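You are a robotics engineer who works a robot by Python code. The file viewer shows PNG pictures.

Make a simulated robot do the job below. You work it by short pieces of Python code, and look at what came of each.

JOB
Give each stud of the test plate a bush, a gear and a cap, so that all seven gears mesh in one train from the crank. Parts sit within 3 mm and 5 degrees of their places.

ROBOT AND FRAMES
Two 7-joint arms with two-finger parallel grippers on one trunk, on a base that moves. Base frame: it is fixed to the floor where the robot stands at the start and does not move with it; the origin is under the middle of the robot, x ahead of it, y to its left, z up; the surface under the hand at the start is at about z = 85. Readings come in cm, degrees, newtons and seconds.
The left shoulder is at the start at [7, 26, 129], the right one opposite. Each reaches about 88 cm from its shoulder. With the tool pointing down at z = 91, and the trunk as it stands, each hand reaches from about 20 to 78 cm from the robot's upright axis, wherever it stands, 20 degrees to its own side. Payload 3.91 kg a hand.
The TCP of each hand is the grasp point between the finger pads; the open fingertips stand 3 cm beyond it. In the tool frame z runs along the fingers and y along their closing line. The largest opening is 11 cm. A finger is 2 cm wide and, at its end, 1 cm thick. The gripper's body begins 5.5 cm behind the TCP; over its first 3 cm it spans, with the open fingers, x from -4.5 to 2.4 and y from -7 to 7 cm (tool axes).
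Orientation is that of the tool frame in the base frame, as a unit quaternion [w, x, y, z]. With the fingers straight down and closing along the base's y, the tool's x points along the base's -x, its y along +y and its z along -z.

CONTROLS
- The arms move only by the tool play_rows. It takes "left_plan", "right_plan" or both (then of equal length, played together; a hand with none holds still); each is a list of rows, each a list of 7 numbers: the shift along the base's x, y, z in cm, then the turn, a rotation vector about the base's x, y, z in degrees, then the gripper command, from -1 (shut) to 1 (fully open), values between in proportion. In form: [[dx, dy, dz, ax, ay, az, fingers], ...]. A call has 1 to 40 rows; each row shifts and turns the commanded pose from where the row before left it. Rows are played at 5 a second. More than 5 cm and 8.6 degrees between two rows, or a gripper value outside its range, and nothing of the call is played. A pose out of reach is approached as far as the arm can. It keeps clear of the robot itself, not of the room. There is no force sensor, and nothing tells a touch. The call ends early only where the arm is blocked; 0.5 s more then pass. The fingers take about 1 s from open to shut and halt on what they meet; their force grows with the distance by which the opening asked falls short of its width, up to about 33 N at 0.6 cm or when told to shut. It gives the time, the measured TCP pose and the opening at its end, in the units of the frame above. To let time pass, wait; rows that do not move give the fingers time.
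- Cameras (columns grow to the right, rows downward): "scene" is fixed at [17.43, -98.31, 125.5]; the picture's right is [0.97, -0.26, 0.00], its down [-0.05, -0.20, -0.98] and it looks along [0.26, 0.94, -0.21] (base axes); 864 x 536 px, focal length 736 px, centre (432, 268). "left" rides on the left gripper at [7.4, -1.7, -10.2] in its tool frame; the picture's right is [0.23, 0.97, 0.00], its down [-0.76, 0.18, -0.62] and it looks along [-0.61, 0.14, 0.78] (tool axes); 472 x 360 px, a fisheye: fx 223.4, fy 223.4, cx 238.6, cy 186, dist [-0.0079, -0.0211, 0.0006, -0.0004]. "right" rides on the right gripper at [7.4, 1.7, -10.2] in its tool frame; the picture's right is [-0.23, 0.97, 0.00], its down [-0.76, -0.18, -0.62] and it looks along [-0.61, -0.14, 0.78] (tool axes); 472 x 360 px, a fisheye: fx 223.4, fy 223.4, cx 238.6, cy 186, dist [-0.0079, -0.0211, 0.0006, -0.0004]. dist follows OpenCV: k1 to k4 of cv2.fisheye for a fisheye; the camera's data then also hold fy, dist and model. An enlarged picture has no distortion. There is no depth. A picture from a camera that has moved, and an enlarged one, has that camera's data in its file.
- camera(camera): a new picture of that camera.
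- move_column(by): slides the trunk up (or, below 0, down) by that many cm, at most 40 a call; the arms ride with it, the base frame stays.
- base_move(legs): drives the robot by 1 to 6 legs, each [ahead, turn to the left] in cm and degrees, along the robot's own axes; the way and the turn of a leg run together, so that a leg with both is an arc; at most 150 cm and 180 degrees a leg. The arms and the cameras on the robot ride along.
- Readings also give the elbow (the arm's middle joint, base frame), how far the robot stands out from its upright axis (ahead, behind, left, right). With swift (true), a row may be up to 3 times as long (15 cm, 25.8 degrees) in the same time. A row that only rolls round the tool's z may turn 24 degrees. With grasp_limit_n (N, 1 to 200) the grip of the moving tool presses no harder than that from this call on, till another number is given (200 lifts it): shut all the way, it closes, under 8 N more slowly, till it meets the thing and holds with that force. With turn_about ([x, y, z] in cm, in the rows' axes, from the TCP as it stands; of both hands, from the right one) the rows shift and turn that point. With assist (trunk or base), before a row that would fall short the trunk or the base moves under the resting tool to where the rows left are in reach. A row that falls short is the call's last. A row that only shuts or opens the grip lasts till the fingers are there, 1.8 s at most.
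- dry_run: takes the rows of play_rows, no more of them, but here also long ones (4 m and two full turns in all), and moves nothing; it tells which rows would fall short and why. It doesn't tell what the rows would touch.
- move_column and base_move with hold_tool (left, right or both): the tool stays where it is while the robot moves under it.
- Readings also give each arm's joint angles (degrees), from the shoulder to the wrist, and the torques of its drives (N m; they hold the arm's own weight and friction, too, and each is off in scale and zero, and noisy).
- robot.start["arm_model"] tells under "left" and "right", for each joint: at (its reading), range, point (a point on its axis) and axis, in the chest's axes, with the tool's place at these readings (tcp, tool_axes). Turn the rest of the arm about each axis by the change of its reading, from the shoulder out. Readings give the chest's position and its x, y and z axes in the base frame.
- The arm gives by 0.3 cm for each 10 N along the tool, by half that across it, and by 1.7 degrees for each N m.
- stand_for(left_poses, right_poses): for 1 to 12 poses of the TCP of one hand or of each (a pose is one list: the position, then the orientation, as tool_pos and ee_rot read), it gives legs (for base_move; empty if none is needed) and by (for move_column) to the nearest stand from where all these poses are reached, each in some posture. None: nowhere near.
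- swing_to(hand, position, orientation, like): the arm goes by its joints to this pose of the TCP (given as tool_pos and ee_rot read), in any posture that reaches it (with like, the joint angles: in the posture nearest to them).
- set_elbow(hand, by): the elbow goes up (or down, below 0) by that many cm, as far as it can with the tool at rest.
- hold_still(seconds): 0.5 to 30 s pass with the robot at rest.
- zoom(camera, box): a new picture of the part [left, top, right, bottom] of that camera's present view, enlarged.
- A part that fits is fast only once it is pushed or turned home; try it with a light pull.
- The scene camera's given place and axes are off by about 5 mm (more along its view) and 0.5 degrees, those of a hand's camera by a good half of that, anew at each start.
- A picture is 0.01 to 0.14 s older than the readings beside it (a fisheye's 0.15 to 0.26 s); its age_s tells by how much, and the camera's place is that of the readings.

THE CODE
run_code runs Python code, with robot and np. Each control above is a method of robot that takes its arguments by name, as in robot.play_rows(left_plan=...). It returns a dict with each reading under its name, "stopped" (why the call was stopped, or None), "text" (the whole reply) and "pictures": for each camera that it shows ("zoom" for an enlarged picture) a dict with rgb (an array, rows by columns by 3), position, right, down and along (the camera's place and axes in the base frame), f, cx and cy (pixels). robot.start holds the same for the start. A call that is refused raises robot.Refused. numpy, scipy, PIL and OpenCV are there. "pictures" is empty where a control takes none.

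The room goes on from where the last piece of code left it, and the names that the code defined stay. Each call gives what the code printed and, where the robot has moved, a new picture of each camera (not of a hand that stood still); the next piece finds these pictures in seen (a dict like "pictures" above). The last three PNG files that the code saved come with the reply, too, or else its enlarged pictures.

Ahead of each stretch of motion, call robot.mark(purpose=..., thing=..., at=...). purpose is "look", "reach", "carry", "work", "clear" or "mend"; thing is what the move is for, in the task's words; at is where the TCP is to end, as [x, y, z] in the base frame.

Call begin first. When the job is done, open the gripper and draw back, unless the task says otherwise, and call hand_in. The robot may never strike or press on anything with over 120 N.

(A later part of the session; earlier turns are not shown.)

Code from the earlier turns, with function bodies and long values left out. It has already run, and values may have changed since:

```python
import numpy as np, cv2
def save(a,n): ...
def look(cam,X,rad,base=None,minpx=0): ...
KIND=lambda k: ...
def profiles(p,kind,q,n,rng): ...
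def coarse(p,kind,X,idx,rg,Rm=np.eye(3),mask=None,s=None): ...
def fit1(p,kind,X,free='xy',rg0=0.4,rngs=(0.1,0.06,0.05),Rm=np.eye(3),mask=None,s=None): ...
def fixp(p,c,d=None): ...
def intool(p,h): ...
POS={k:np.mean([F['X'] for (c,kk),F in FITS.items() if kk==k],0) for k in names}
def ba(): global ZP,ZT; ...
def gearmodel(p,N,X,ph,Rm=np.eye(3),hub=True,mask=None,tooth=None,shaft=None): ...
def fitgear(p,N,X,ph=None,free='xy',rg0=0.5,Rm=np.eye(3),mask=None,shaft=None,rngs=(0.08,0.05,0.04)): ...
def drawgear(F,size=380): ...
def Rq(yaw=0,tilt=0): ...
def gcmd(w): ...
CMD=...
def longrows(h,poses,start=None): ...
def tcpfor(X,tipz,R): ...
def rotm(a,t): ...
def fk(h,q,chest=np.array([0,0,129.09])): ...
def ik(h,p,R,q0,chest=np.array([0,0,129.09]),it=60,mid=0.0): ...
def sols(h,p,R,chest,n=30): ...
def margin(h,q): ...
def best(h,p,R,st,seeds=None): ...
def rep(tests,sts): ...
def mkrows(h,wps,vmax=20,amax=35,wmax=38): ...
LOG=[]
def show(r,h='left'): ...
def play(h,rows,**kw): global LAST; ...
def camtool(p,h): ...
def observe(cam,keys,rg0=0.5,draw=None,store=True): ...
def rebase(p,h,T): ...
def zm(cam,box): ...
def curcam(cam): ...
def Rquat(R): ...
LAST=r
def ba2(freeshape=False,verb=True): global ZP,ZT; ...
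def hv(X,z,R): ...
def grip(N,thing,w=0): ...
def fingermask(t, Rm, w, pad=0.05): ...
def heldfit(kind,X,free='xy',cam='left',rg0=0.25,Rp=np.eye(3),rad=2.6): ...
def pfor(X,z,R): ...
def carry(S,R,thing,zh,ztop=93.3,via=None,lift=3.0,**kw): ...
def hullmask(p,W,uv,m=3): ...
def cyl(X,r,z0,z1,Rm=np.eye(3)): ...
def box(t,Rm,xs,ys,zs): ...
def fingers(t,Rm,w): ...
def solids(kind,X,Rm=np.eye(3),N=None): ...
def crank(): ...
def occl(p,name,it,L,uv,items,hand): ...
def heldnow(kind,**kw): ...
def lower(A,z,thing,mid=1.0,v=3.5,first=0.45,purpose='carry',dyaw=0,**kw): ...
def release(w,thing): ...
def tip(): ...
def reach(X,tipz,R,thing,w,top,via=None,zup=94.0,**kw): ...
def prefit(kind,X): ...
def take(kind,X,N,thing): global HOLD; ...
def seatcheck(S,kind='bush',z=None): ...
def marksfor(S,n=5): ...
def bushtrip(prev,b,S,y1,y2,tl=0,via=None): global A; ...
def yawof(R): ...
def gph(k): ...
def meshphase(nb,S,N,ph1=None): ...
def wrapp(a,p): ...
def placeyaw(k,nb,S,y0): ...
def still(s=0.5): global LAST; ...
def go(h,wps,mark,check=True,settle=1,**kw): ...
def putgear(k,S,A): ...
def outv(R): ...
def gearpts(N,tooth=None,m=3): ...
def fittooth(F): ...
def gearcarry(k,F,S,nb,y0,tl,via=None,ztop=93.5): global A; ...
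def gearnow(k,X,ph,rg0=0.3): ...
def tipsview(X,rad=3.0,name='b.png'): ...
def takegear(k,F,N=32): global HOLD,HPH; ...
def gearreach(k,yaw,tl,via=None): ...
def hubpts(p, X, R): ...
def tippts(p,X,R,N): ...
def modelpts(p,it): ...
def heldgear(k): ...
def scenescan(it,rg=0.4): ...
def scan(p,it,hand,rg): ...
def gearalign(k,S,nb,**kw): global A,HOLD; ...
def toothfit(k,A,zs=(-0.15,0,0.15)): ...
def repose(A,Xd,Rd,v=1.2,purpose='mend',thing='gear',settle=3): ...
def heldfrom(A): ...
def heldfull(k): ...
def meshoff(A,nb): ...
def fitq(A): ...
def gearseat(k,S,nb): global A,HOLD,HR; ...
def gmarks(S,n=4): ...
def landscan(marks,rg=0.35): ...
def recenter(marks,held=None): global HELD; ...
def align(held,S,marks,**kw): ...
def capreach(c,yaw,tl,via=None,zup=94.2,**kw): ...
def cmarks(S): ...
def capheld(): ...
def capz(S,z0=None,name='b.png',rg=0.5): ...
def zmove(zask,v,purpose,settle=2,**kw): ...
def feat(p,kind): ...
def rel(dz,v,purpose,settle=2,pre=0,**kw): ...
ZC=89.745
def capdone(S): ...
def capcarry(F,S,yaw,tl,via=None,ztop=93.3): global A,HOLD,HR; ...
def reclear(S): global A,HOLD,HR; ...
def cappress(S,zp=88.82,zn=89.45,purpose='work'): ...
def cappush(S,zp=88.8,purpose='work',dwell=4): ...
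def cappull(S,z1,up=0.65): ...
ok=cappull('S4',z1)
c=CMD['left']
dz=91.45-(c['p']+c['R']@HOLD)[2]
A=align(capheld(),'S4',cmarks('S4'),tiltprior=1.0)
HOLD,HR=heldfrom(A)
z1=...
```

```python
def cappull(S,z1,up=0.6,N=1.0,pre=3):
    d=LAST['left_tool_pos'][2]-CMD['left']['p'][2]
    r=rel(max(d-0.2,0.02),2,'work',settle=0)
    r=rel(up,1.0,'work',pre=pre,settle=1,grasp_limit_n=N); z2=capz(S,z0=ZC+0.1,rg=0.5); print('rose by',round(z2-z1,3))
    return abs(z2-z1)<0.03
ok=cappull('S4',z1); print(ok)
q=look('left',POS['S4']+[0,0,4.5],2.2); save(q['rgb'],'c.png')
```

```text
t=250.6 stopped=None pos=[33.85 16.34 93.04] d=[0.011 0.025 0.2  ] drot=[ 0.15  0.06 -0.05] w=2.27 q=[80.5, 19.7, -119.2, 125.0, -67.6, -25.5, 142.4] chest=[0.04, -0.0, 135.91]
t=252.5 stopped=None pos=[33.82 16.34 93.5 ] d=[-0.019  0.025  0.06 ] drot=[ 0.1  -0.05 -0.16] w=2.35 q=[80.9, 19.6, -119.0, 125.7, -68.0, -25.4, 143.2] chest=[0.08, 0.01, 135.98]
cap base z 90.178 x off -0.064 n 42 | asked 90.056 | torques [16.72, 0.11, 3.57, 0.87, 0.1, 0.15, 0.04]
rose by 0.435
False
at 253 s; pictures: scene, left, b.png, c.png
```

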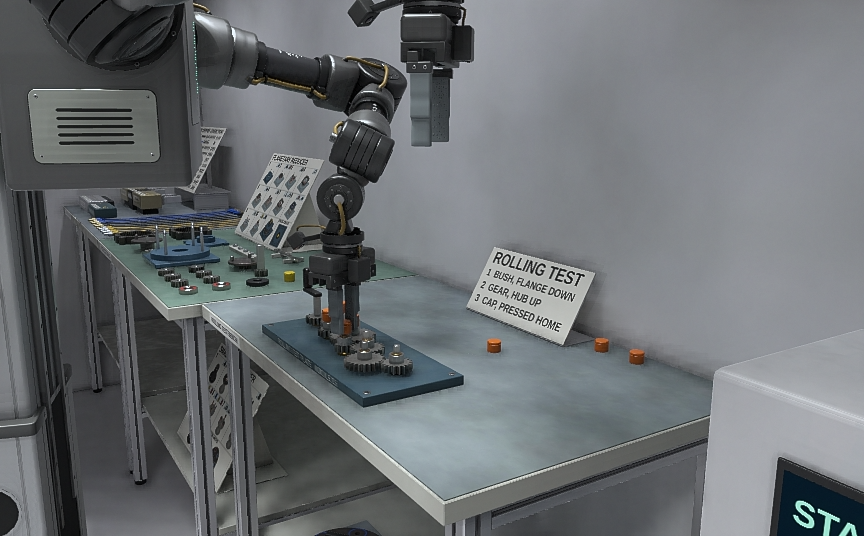

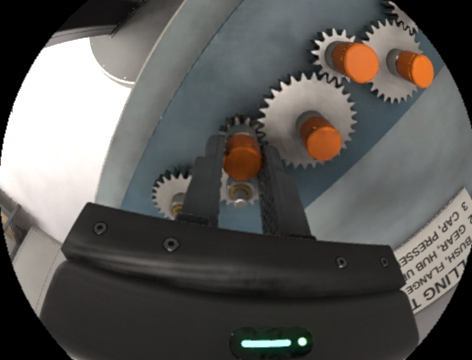

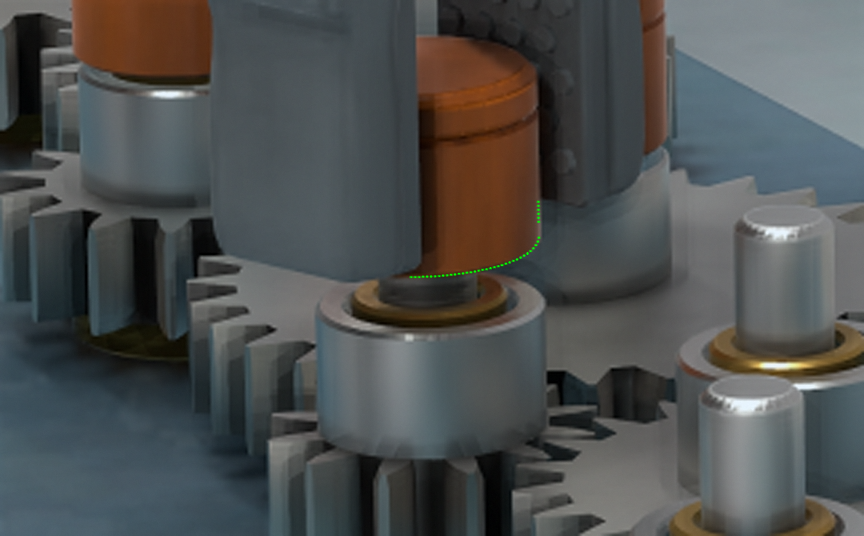

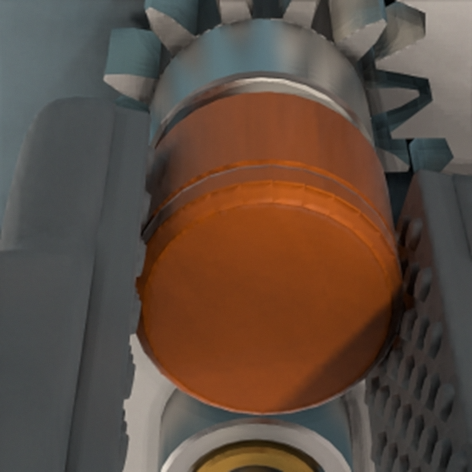

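```python
for S in ['S1','S2','S3']:
    try: capz(S,z0=ZC,name=None,rg=0.2)
    except Exception as e: print(S,e)
HOLD[2]=3.25
c=CMD['left']; p=c['p'].copy(); z=(c['p']+c['R']@HOLD)[2]
g=c['g']
rows=[[0,0,0,0,0,0,g]]+mkrows('left',[dict(p=p+[0,0,1.2],v=3),dict(p=p+[0,0,94.0-z],v=7),dict(p=p+[0,0,91.5-z],v=5)])+[[0,0,0,0,0,0,g]]*2
print(np.round(np.array(rows)[:,2],2))
```

```text
cap base z 89.966 x off -0.197 n 0 | asked 90.056 | torques [16.72, 0.11, 3.57, 0.87, 0.1, 0.15, 0.04]
cap base z 89.744 x off -0.023 n 89 | asked 90.056 | torques [16.72, 0.11, 3.57, 0.87, 0.1, 0.15, 0.04]
cap base z 89.854 x off -0.013 n 0 | asked 90.056 | torques [16.72, 0.11, 3.57, 0.87, 0.1, 0.15, 0.04]
[ 0.    0.41  0.54  0.69  1.24  0.76 -0.89 -0.89 -0.54  0.    0.  ]
at 253 s; pictures: 1354_zoom.png, 1356_zoom.png, 1358_zoom.png
```

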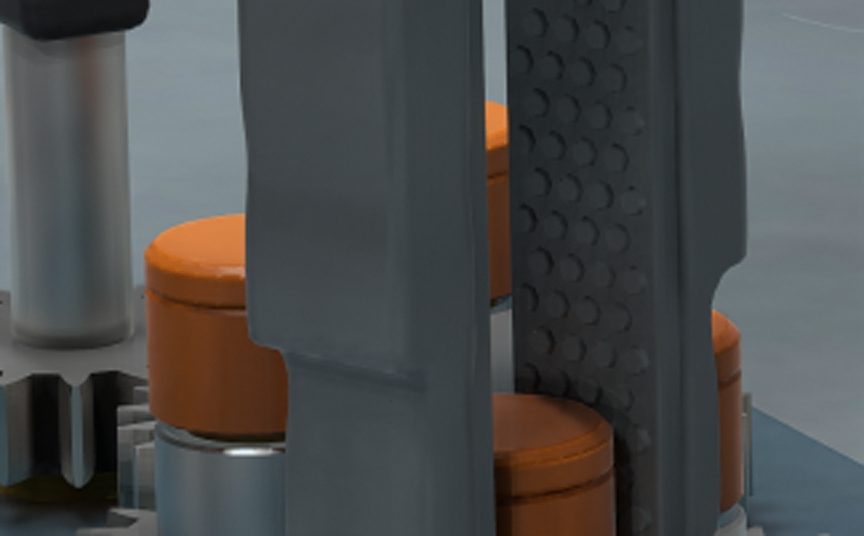

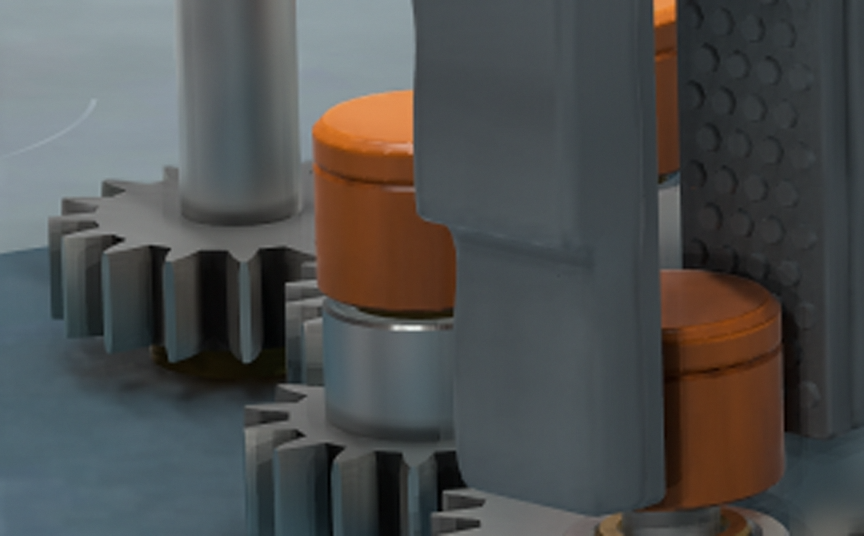

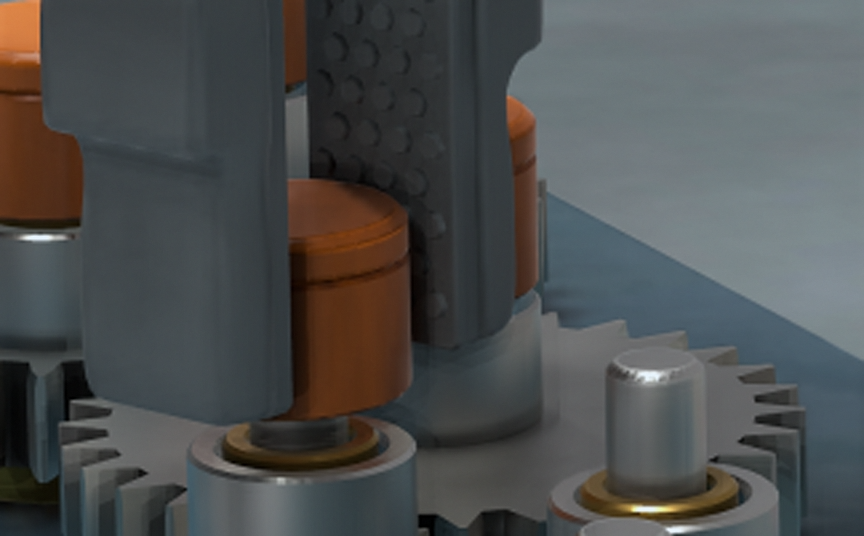

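```python
rows=[[0,0,0,0,0,0,g]]+mkrows('left',[dict(p=p+[0,0,1.2],v=3),dict(p=p+[0,0,94.0-z],v=7)])+[[0,0,0,0,0,0,g]]
rows+=[[0,0,d,0,0,0,g] for d in (-0.5,-0.8,-0.75,-0.45)]+[[0,0,0,0,0,0,g]]*2
print(np.round(np.array(rows)[:,2],2))
robot.mark(purpose='mend',thing='cap',at=[float(a) for a in p+[0,0,91.5-z]])
r=play('left',rows,grasp_limit_n=200)
A=align(capheld(),'S4',cmarks('S4'),tiltprior=1.0); HOLD,HR=heldfrom(A)
print(A['err'],A['tilt'],A['z'],HOLD)
```

```text
[ 0.    0.44  0.57  0.84  1.33  0.63  0.   -0.5  -0.8  -0.75 -0.45  0.    0.  ]
t=255.2 stopped=None pos=[33.78 16.16 94.72] d=[-0.059 -0.155 -0.03 ] drot=[ 0.1  -0.05 -0.16] w=2.29 q=[82.6, 19.4, -118.9, 127.2, -68.4, -24.2, 144.8] chest=[0.13, 0.0, 136.13]
G4 camera shift [0.028 0.165] 31
G3 camera shift [0.019 0.124] 138
G6 camera shift [0.083 0.116] 48
S5 camera shift [0.061 0.08 ] 116
C3 camera shift [0.06  0.098] 186
recentred by [0.06  0.116]
scan shift [-0.028 -0.006  0.028] misfit [-0.006 -0.01   0.011 -0.006]
lH:127/0.02mm lG4:30/0.04mm lG5:12/0.02mm lG3:140/0.02mm lG6:52/0.02mm lS5:113/0.12mm lC3:235/0.09mm sH:23/0.05mm sS4:57/0.07mm
cam d [-0.006  0.005 -0.023 -0.006 -0.028 -0.121] scene [ 0.02  -0.014]
held err [-0.028 -0.006] z 91.487 lean [ 0.608 -0.307] sd [0.007 0.009 0.009 0.444 0.557 0.01 ] in tool [ 0.156 -0.032  3.213]
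 phase G4 4.44; phase G5 -11.58; phase G3 -22.7; phase G6 -26.5;
[-0.028 -0.006] [ 0.608 -0.307] 91.4868224512552 [ 0.156 -0.032  3.213]
at 255 s; pictures: scene, left, a.png
```

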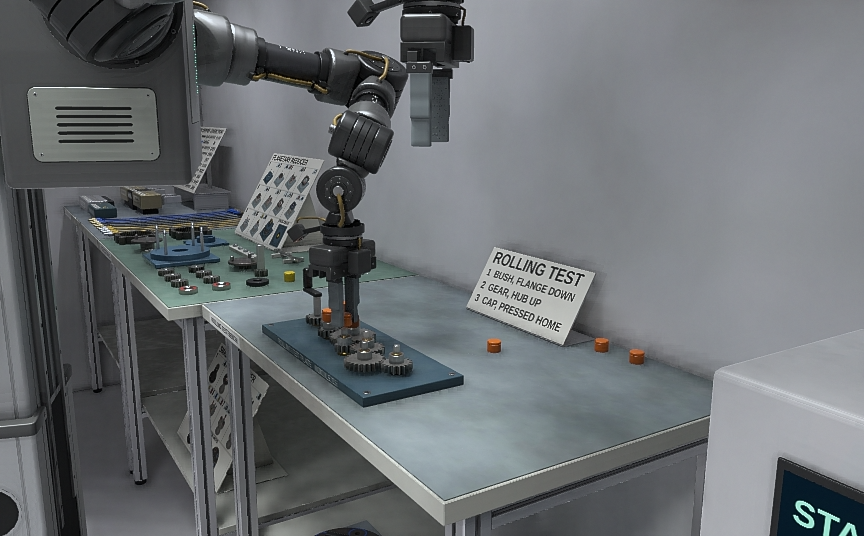

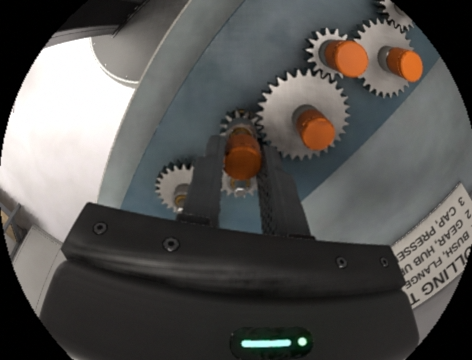

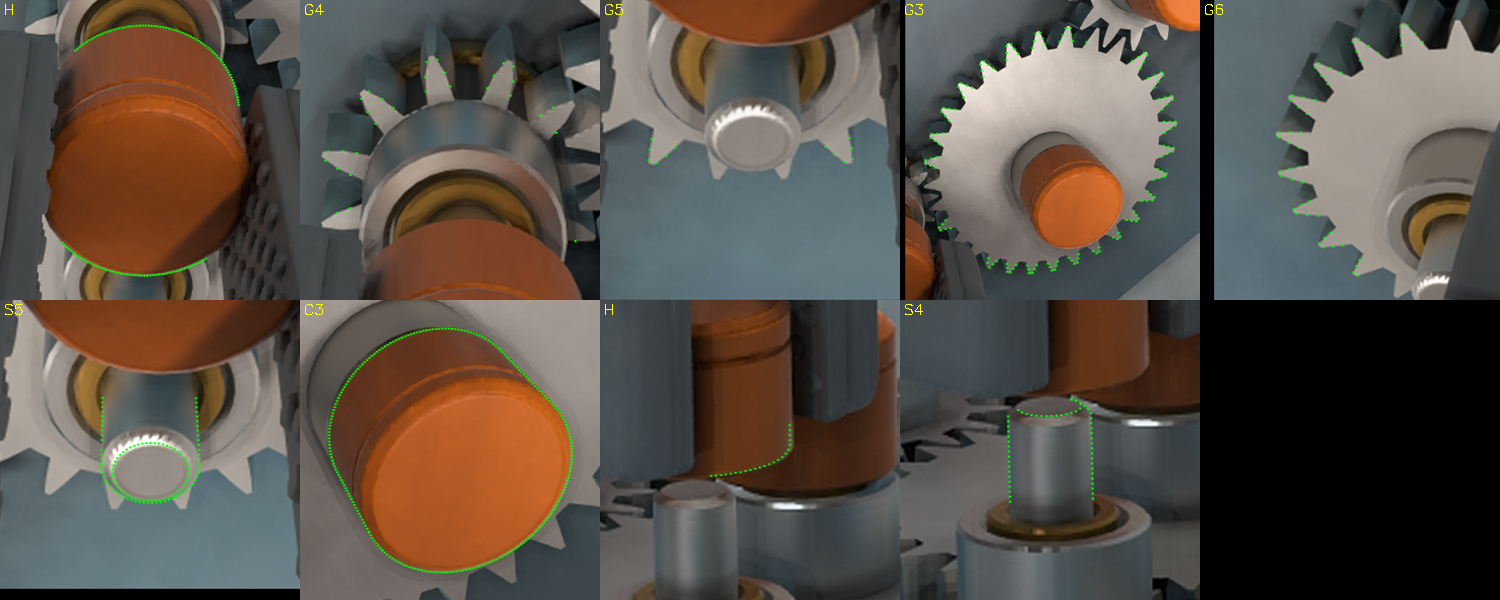

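```python
z1=cappush('S4',zp=89.55,dwell=2)
if z1>ZC-0.03:
    r=rel(-0.3,1.0,'work',settle=2); z1=capz('S4',z0=ZC+0.05,rg=0.5,name='c.png')
    r=rel(-0.5,1.0,'work',settle=3); z1=capz('S4',z0=ZC+0.05,rg=0.5,name='a.png')
```

```text
t=257.1 stopped=None pos=[33.95 16.2  93.14] d=[ 0.086 -0.123  0.327] drot=[ 0.1  -0.05 -0.16] w=2.29 q=[80.3, 19.6, -119.4, 124.7, -67.5, -25.7, 142.2] chest=[-0.1, -0.04, 136.2]
cap base z 89.828 x off -0.015 n 37 | asked 89.600 | torques [15.36, 0.24, 1.87, 0.39, 0.31, -0.08, 0.01]
deflection 0.33
t=258.0 stopped=None pos=[33.84 16.19 93.  ] d=[-0.024 -0.133  0.487] drot=[ 0.21 -0.1  -0.16] w=2.29 q=[80.2, 19.6, -119.4, 124.5, -67.4, -25.8, 141.9] chest=[-0.15, -0.04, 136.2]
cap base z 89.744 x off -0.011 n 33 | asked 89.300 | torques [13.44, -0.73, 2.01, 0.04, 0.64, -0.05, 0.05]
t=259.3 stopped=None pos=[33.88 16.16 92.89] d=[ 0.016 -0.163  0.877] drot=[ 0.16 -0.2  -0.21] w=2.29 q=[79.9, 19.7, -119.4, 124.2, -67.3, -26.0, 141.5] chest=[-0.16, -0.05, 136.03]
cap base z 89.742 x off -0.011 n 29 | asked 88.800 | torques [10.62, 0.8, 0.95, -0.39, 0.83, 0.02, 0.04]
at 259 s; pictures: scene, left, b.png, c.png, a.png
```

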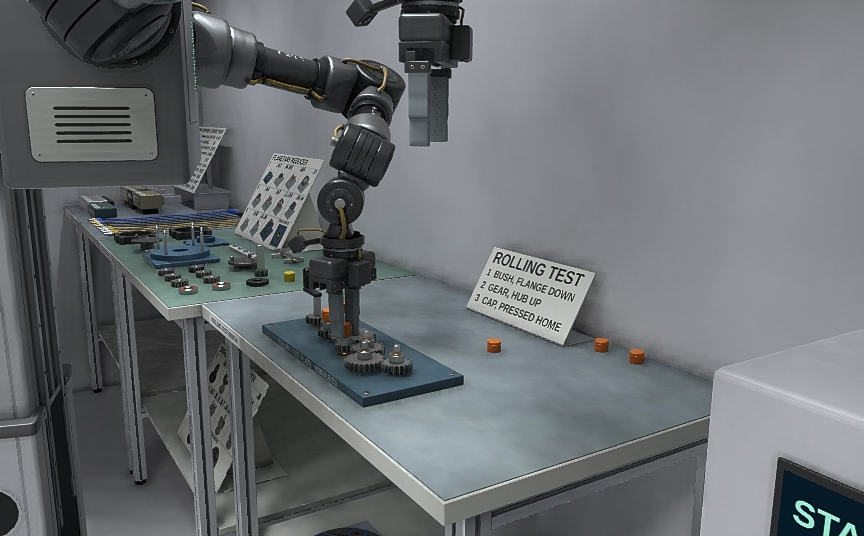

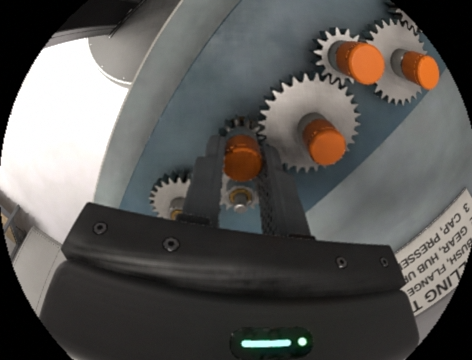

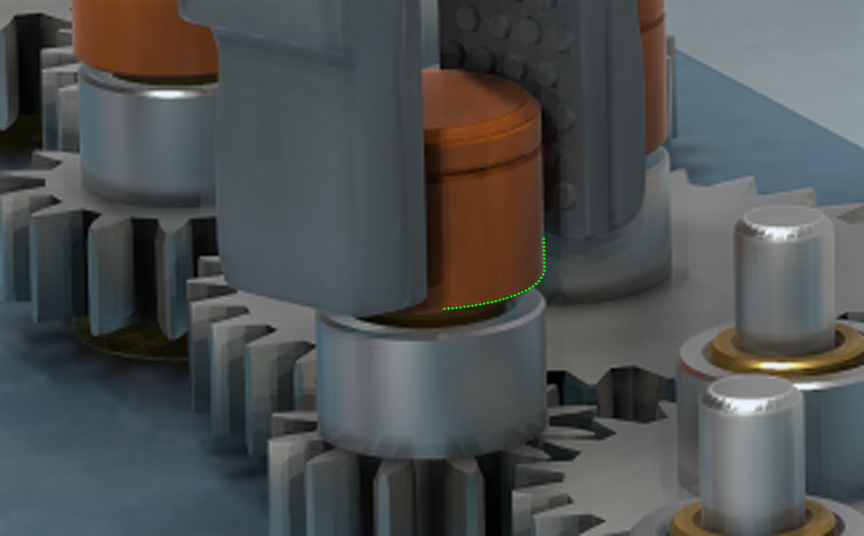

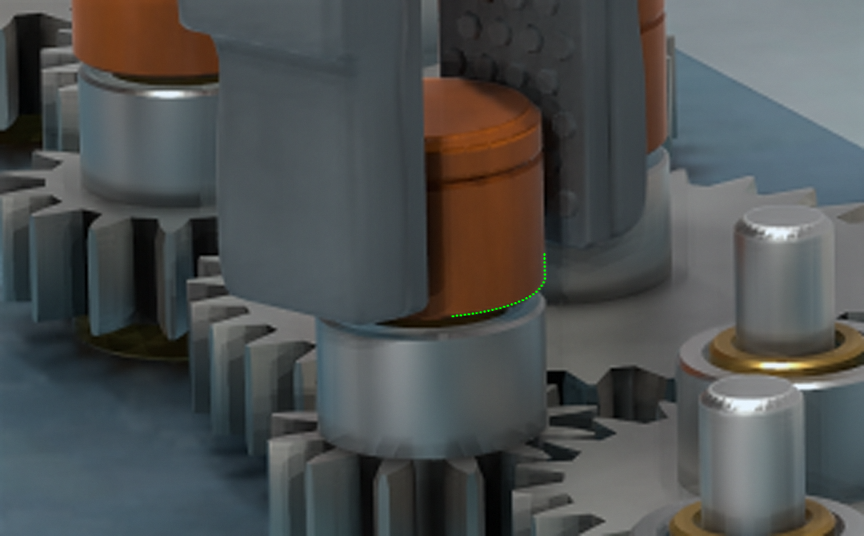

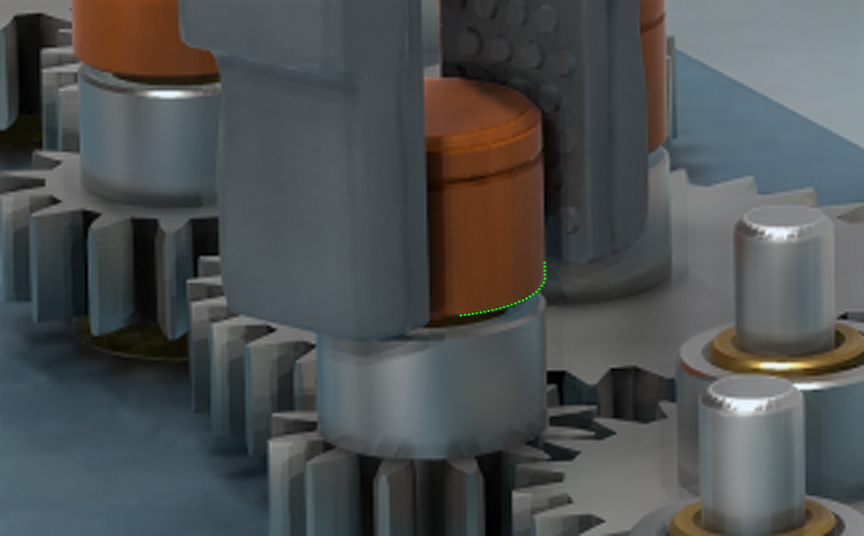

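```python
r=rel(0.8,1.6,'work',settle=2); z2=capz('S4',z0=ZC+0.05,rg=0.4,name='a.png')
```

```text
t=260.4 stopped=None pos=[33.89 16.16 92.89] d=[ 0.026 -0.163  0.077] drot=[ 0.06 -0.15 -0.16] w=2.29 q=[79.9, 19.7, -119.3, 124.5, -67.5, -26.1, 141.9] chest=[-0.08, -0.02, 136.23]
cap base z 89.746 x off -0.007 n 29 | asked 89.600 | torques [16.81, -0.03, 3.2, 1.06, 0.0, -0.05, 0.01]
at 260 s; pictures: scene, a.png
```

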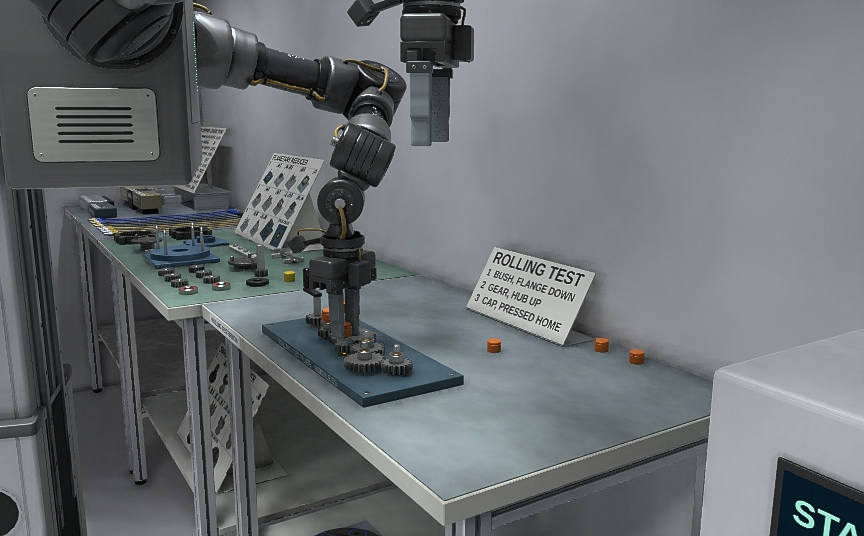

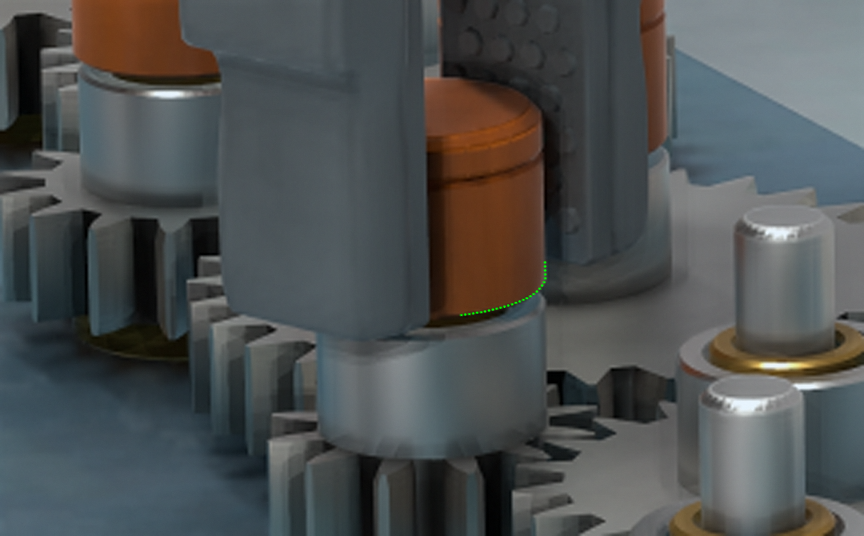

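```python
r=rel(0.25,0.6,'work',pre=5,settle=2,grasp_limit_n=1.5); z2=capz('S4',z0=ZC+0.05,rg=0.4,name='a.png')
q=look('left',POS['S4']+[0,0,4.5],2.2); save(q['rgb'],'c.png')
```

```text
t=262.5 stopped=None pos=[33.88 16.37 92.85] d=[ 0.016  0.047 -0.213] drot=[ 0.1  -0.05 -0.16] w=2.33 q=[80.0, 19.7, -119.3, 124.6, -67.5, -25.9, 142.0] chest=[-0.06, 0.0, 136.25]
cap base z 89.748 x off -0.008 n 31 | asked 89.850 | torques [18.8, -0.59, 3.7, 1.44, -0.04, -0.07, 0.09]
at 263 s; pictures: scene, a.png, c.png
```

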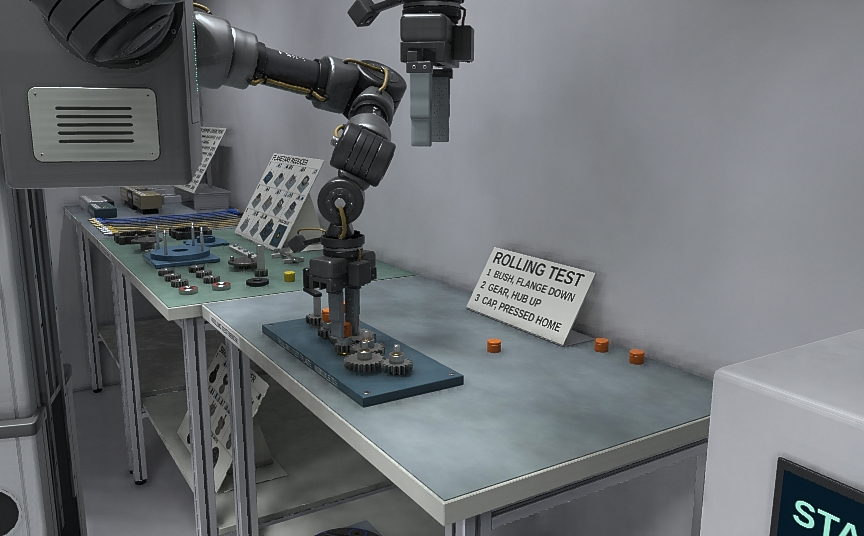

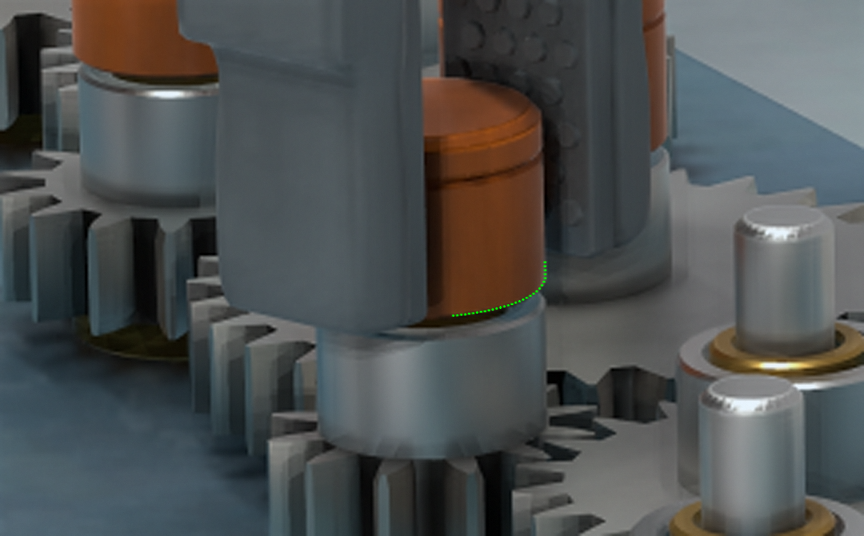

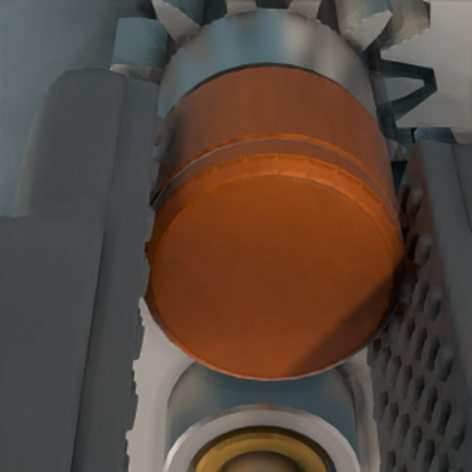

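```python
capdone('S4')
z2=capz('S4',z0=ZC+0.05,rg=0.4,name='a.png')
```

```text
t=263.3 stopped=None pos=[33.91 16.15 93.03] d=[ 0.046 -0.173 -0.033] drot=[ 0.06 -0.15 -0.16] w=3.92 q=[80.1, 19.7, -119.2, 124.7, -67.6, -25.8, 142.0] chest=[-0.07, -0.02, 136.25]
cap base z 89.735 x off -0.014 n 75 | asked 89.850 | torques [16.88, 0.48, 3.09, 1.53, 0.11, 0.09, -0.02]
at 263 s; pictures: scene, left, a.png
```

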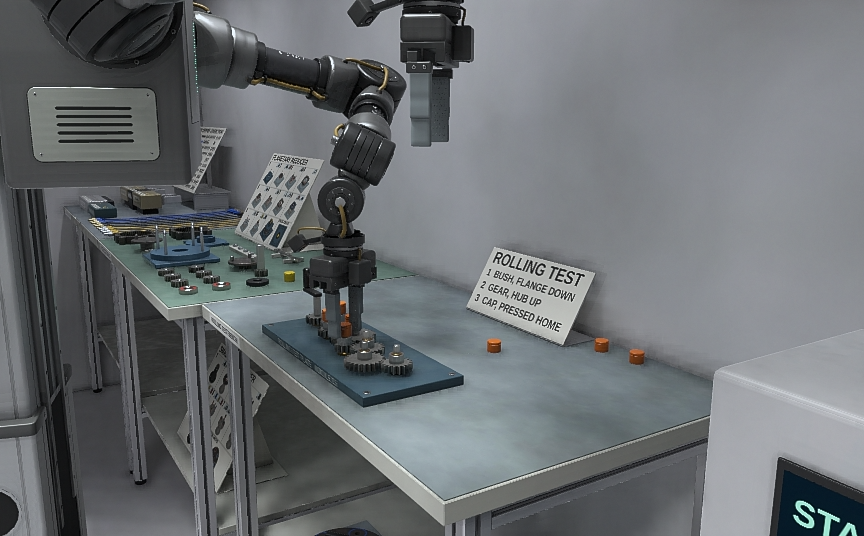

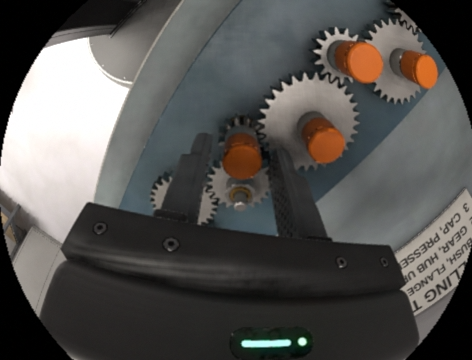

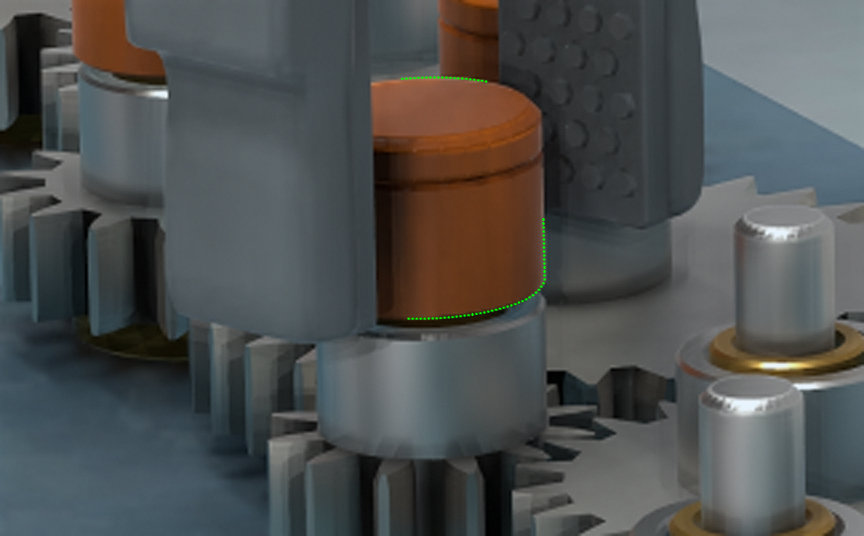

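```python
F=capreach('c4',-32,0); print(None if F is None else F['X']-POS['c4'])
```

```text
t=266.6 stopped=None pos=[59.55 15.76 88.5 ] d=[ 0.036 -0.081 -0.056] drot=[ 0.11 -0.03 -0.05] w=3.92 q=[78.2, 8.3, -118.2, 57.5, -58.5, 5.2, 111.5] chest=[0.03, -0.03, 136.16]
before grip: in tool [-0.01   0.067  3.494] moved [ 0.083 -0.023] res 0.45
[ 0.083 -0.023  0.   ]
at 267 s; pictures: scene, left, c.png
```

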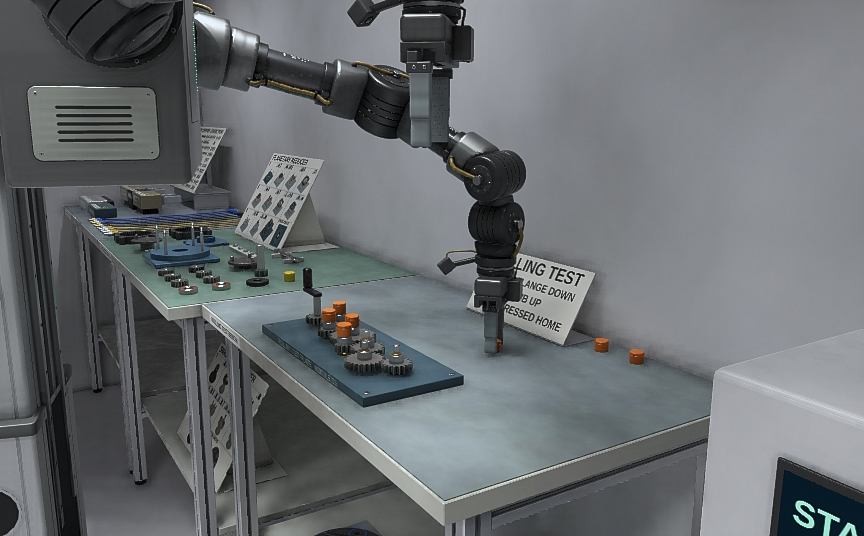

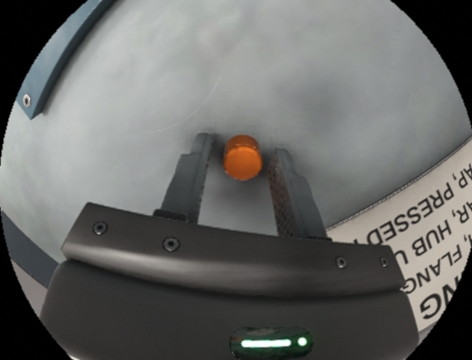

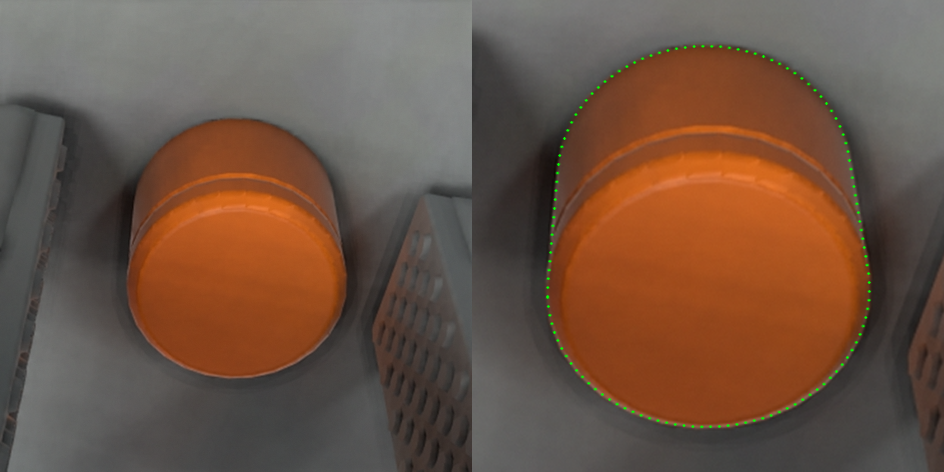

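```python
capcarry(F,'S5',-52,0); print(A['err'],A['tilt'],A['z'],HOLD)
```

```text
t=267.4 stopped=None pos=[59.54 15.79 88.47] d=[ 0.026 -0.051 -0.086] drot=[ 0.11 -0.03 -0.05] w=2.29 q=[78.2, 8.3, -118.2, 57.5, -58.5, 5.2, 111.5] chest=[0.03, -0.05, 136.16]
HOLD [-0.075 -0.028  3.464] res 0.34
t=270.3 stopped=None pos=[36.79 13.84 94.99] d=[-0.153 -0.047 -0.024] drot=[ 0.21 -0.1   0.05] w=2.29 q=[84.0, 16.9, -116.7, 121.1, -68.0, -19.3, 139.8] chest=[0.03, 0.03, 135.84]
G5 camera shift [-0.044  0.005] 52
G4 camera shift [0.017 0.058] 31
G6 camera shift [0.053 0.016] 79
G3 camera shift [0.005 0.001] 156
C4 camera shift [0.033 0.022] 179
S6 camera shift [-0.015  0.066] 64
C3 camera shift [ 0.024 -0.024] 161
recentred by [0.017 0.016]
scan shift [ 0.005 -0.034 -0.007] misfit [ 0.006  0.009 -0.01   0.005]
lH:132/0.06mm lG5:52/0.03mm lG4:30/0.06mm lG6:80/0.02mm lG3:159/0.03mm lC4:228/0.09mm lS6:59/0.19mm lC3:207/0.06mm sH:44/0.03mm sS5:56/0.10mm
cam d [ 0.045  0.02  -0.088 -0.095  0.016 -0.166] scene [ 0.013 -0.002]
held err [-0.092 -0.037] z 91.432 lean [-0.227 -0.031] sd [0.007 0.007 0.007 0.346 0.301 0.01 ] in tool [-0.081 -0.019  3.475]
 phase G5 -11.83; phase G4 4.43; phase G6 -26.5; phase G3 -22.72;
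[-0.092 -0.037] [-0.227 -0.031] 91.43236533418195 [-0.081 -0.019  3.475]
at 270 s; pictures: scene, left, a.png
```

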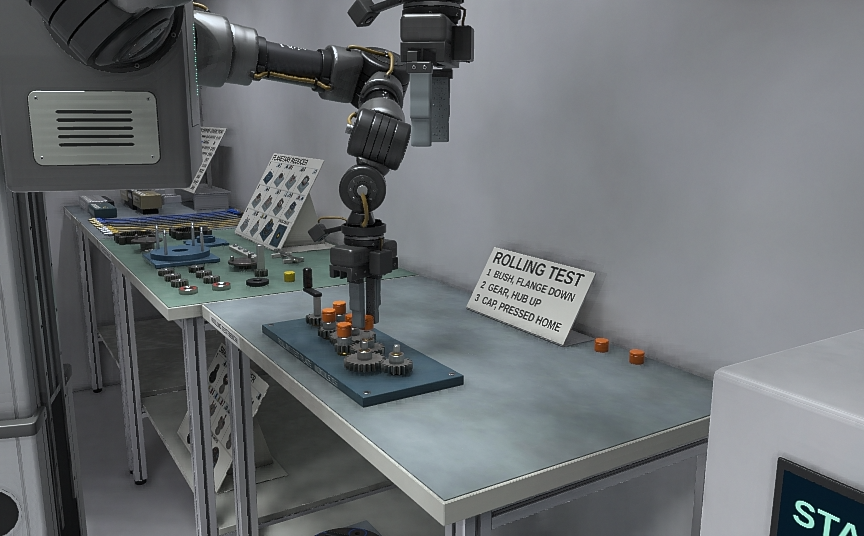

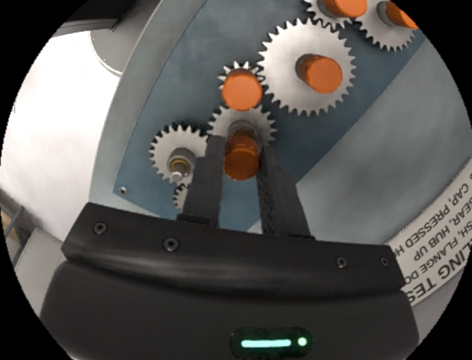

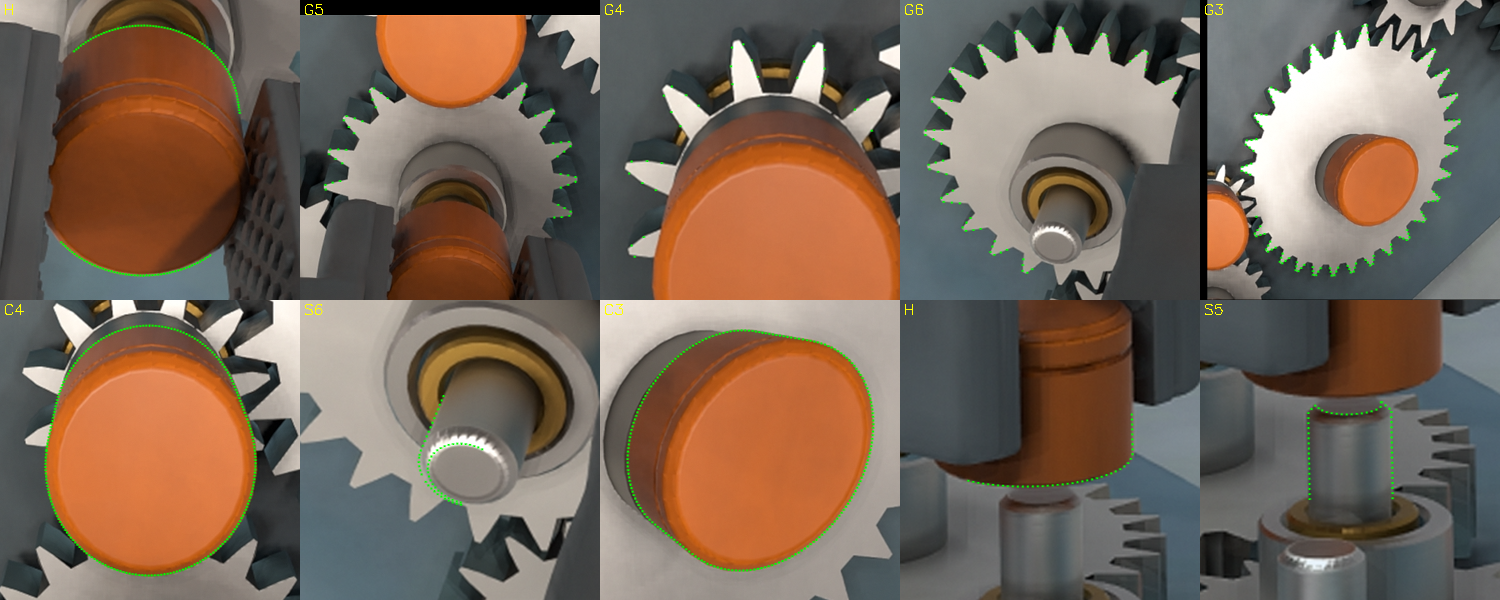

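```python
def cappull(S,z1,up=0.22,N=1.5,pre=3,name='a.png'):
    d=LAST['left_tool_pos'][2]-CMD['left']['p'][2]
    r=rel(max(d-0.08,0.02),2,'work',settle=0); t0=np.array(r['left_joint torques'])
    r=rel(up,0.6,'work',pre=pre,settle=2,grasp_limit_n=N); z2=capz(S,z0=ZC+0.05,rg=0.4,name=name)
    print('rose by',round(z2-z1,3),'deflection',round(r['left_tool_pos'][2]-CMD['left']['p'][2],2),'torque change',np.round(np.array(r['left_joint torques'])-t0,2))
    return abs(z2-z1)<0.03
z1=cappush('S5',zp=88.92,dwell=3)
if abs(z1-ZC)<0.03 and not LAST['stopped']:
    ok=cappull('S5',z1); print(ok)
```

```text
t=273.0 stopped=None pos=[36.94 13.78 93.1 ] d=[-0.097 -0.144  0.598] drot=[ 0.1  -0.05 -0.21] w=2.3 q=[81.6, 17.0, -117.3, 118.2, -66.9, -20.8, 136.7] chest=[-0.23, -0.02, 135.76]
cap base z 89.746 x off -0.005 n 43 | asked 89.027 | torques [12.84, 0.25, 1.58, -1.16, 0.74, -0.45, 0.06]
deflection 0.6
t=273.7 stopped=None pos=[36.95 13.78 93.1 ] d=[-0.087 -0.144  0.08 ] drot=[-0.05 -0.1  -0.1 ] w=2.3 q=[81.7, 17.0, -117.2, 118.4, -67.0, -20.8, 137.0] chest=[-0.02, -0.04, 135.83]
t=275.4 stopped=None pos=[37.05 13.91 93.1 ] d=[ 0.013 -0.014 -0.14 ] drot=[-0.    0.26 -0.36] w=2.35 q=[81.6, 17.0, -117.2, 118.2, -67.0, -20.6, 136.5] chest=[0.03, -0.04, 135.85]
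cap base z 89.749 x off -0.003 n 44 | asked 89.765 | torques [18.6, 0.02, 3.79, 0.45, 0.22, -0.43, 0.02]
rose by 0.003 deflection -0.14 torque change [ 1.25 -0.69  0.36  0.58 -0.15 -0.11 -0.04]
True
at 275 s; pictures: scene, left, b.png, a.png
```

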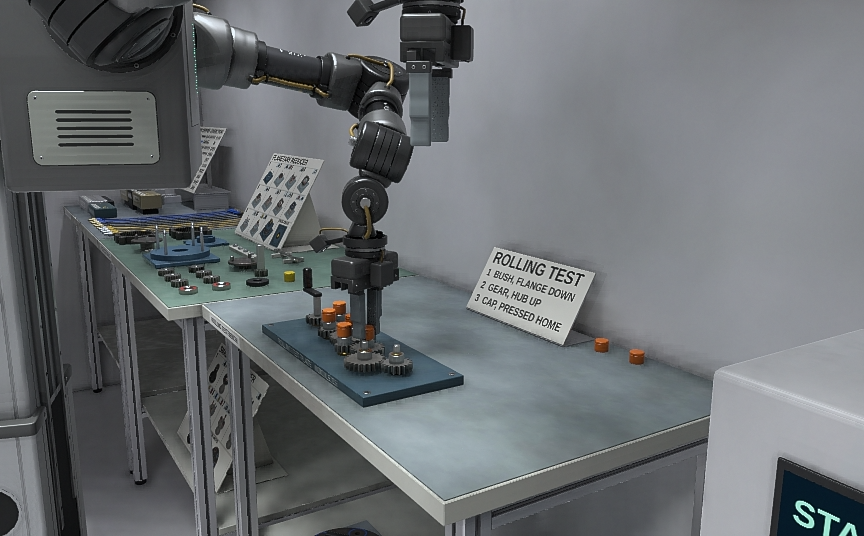

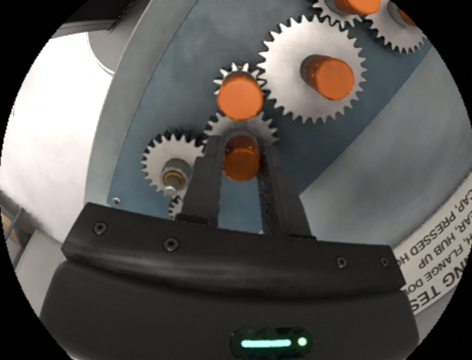

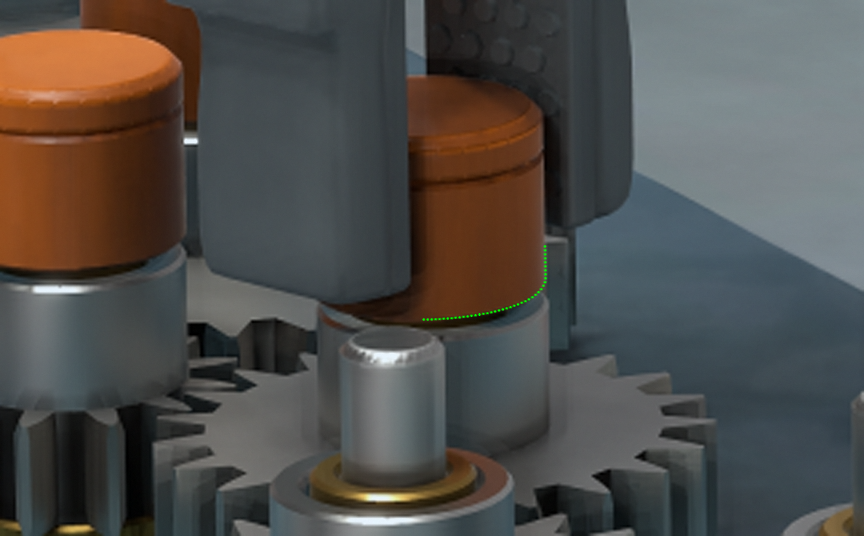

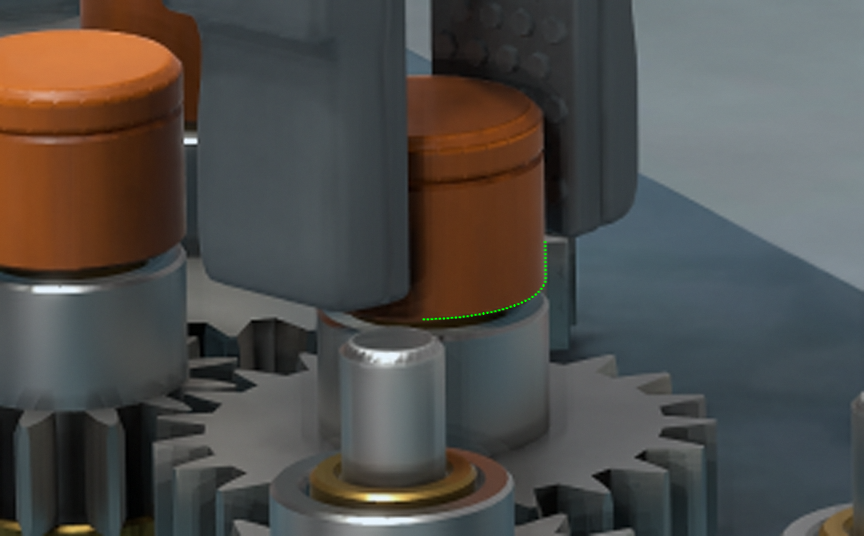

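```python
for l in LOG[-14:]:
    r=l[2]
    print('%6.1f'%r['time_s'],np.round(l[1]['p'],2),'g%.2f'%l[1]['g'], r['left_tool_pos'],'dz %.2f'%(r['left_tool_pos'][2]-l[1]['p'][2]), r['left_gripper_width'], r['left_joint torques'], r['chest position'] if 'chest position' in r else '')
T=[robot.camera(camera='left').get('left_joint torques') for i in range(3)]; print(T)
```

```text
252.5 [33.84 16.32 93.44] g-1.00 [33.82, 16.34, 93.5] dz 0.06 2.35 [16.72, 0.11, 3.57, 0.87, 0.1, 0.15, 0.04] [0.08, 0.01, 135.98]
 255.2 [33.84 16.32 94.75] g-1.00 [33.78, 16.16, 94.72] dz -0.03 2.29 [16.6, -0.04, 3.28, 1.53, 0.09, 0.02, 0.1] [0.13, 0.0, 136.13]
 257.1 [33.86 16.32 92.81] g-1.00 [33.95, 16.2, 93.14] dz 0.33 2.29 [15.36, 0.24, 1.87, 0.39, 0.31, -0.08, 0.01] [-0.1, -0.04, 136.2]
 258.0 [33.86 16.32 92.51] g-1.00 [33.84, 16.19, 93.0] dz 0.49 2.29 [13.44, -0.73, 2.01, 0.04, 0.64, -0.05, 0.05] [-0.15, -0.04, 136.2]
 259.3 [33.86 16.32 92.01] g-1.00 [33.88, 16.16, 92.89] dz 0.88 2.29 [10.62, 0.8, 0.95, -0.39, 0.83, 0.02, 0.04] [-0.16, -0.05, 136.03]
 260.4 [33.86 16.32 92.81] g-1.00 [33.89, 16.16, 92.89] dz 0.08 2.29 [16.81, -0.03, 3.2, 1.06, 0.0, -0.05, 0.01] [-0.08, -0.02, 136.23]
 262.5 [33.86 16.32 93.06] g-1.00 [33.88, 16.37, 92.85] dz -0.21 2.33 [18.8, -0.59, 3.7, 1.44, -0.04, -0.07, 0.09] [-0.06, 0.0, 136.25]
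 263.3 [33.86 16.32 93.06] g-0.29 [33.91, 16.15, 93.03] dz -0.03 3.92 [16.88, 0.48, 3.09, 1.53, 0.11, 0.09, -0.02] [-0.07, -0.02, 136.25]
 266.6 [59.51 15.84 88.56] g-0.29 [59.55, 15.76, 88.5] dz -0.06 3.92 [22.85, 0.6, 3.25, -1.42, 0.19, -0.04, 0.03] [0.03, -0.03, 136.16]
 267.4 [59.51 15.84 88.56] g-1.00 [59.54, 15.79, 88.47] dz -0.09 2.29 [22.16, -0.83, 2.26, -1.51, 0.11, 0.08, 0.03] [0.03, -0.05, 136.16]
 270.3 [36.94 13.89 95.01] g-1.00 [36.79, 13.84, 94.99] dz -0.02 2.29 [18.0, 1.2, 3.96, 0.81, 0.16, 0.1, 0.03] [0.03, 0.03, 135.84]
 273.0 [37.04 13.92 92.5 ] g-1.00 [36.94, 13.78, 93.1] dz 0.60 2.3 [12.84, 0.25, 1.58, -1.16, 0.74, -0.45, 0.06] [-0.23, -0.02, 135.76]
 273.7 [37.04 13.92 93.02] g-1.00 [36.95, 13.78, 93.1] dz 0.08 2.3 [17.35, 0.71, 3.43, -0.13, 0.37, -0.32, 0.06] [-0.02, -0.04, 135.83]
 275.4 [37.04 13.92 93.24] g-1.00 [37.05, 13.91, 93.1] dz -0.14 2.35 [18.6, 0.02, 3.79, 0.45, 0.22, -0.43, 0.02] [0.03, -0.04, 135.85]
[None, None, None]
at 275 s; pictures: none, as the robot has not moved
```

```python
r=rel(0.15,0.5,'work',settle=2); z2=capz('S5',z0=ZC+0.05,rg=0.4,name='a.png')
```

```text
t=276.3 stopped=None pos=[37.04 13.81 93.23] d=[ 0.003 -0.114 -0.16 ] drot=[-0.    0.26 -0.36] w=2.36 q=[81.7, 17.0, -117.1, 118.3, -67.1, -20.5, 136.7] chest=[0.06, -0.05, 135.71]
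cap base z 89.749 x off -0.008 n 50 | asked 89.915 | torques [19.66, 0.87, 4.27, 0.22, 0.07, -0.35, 0.08]
at 276 s; pictures: scene, a.png
```

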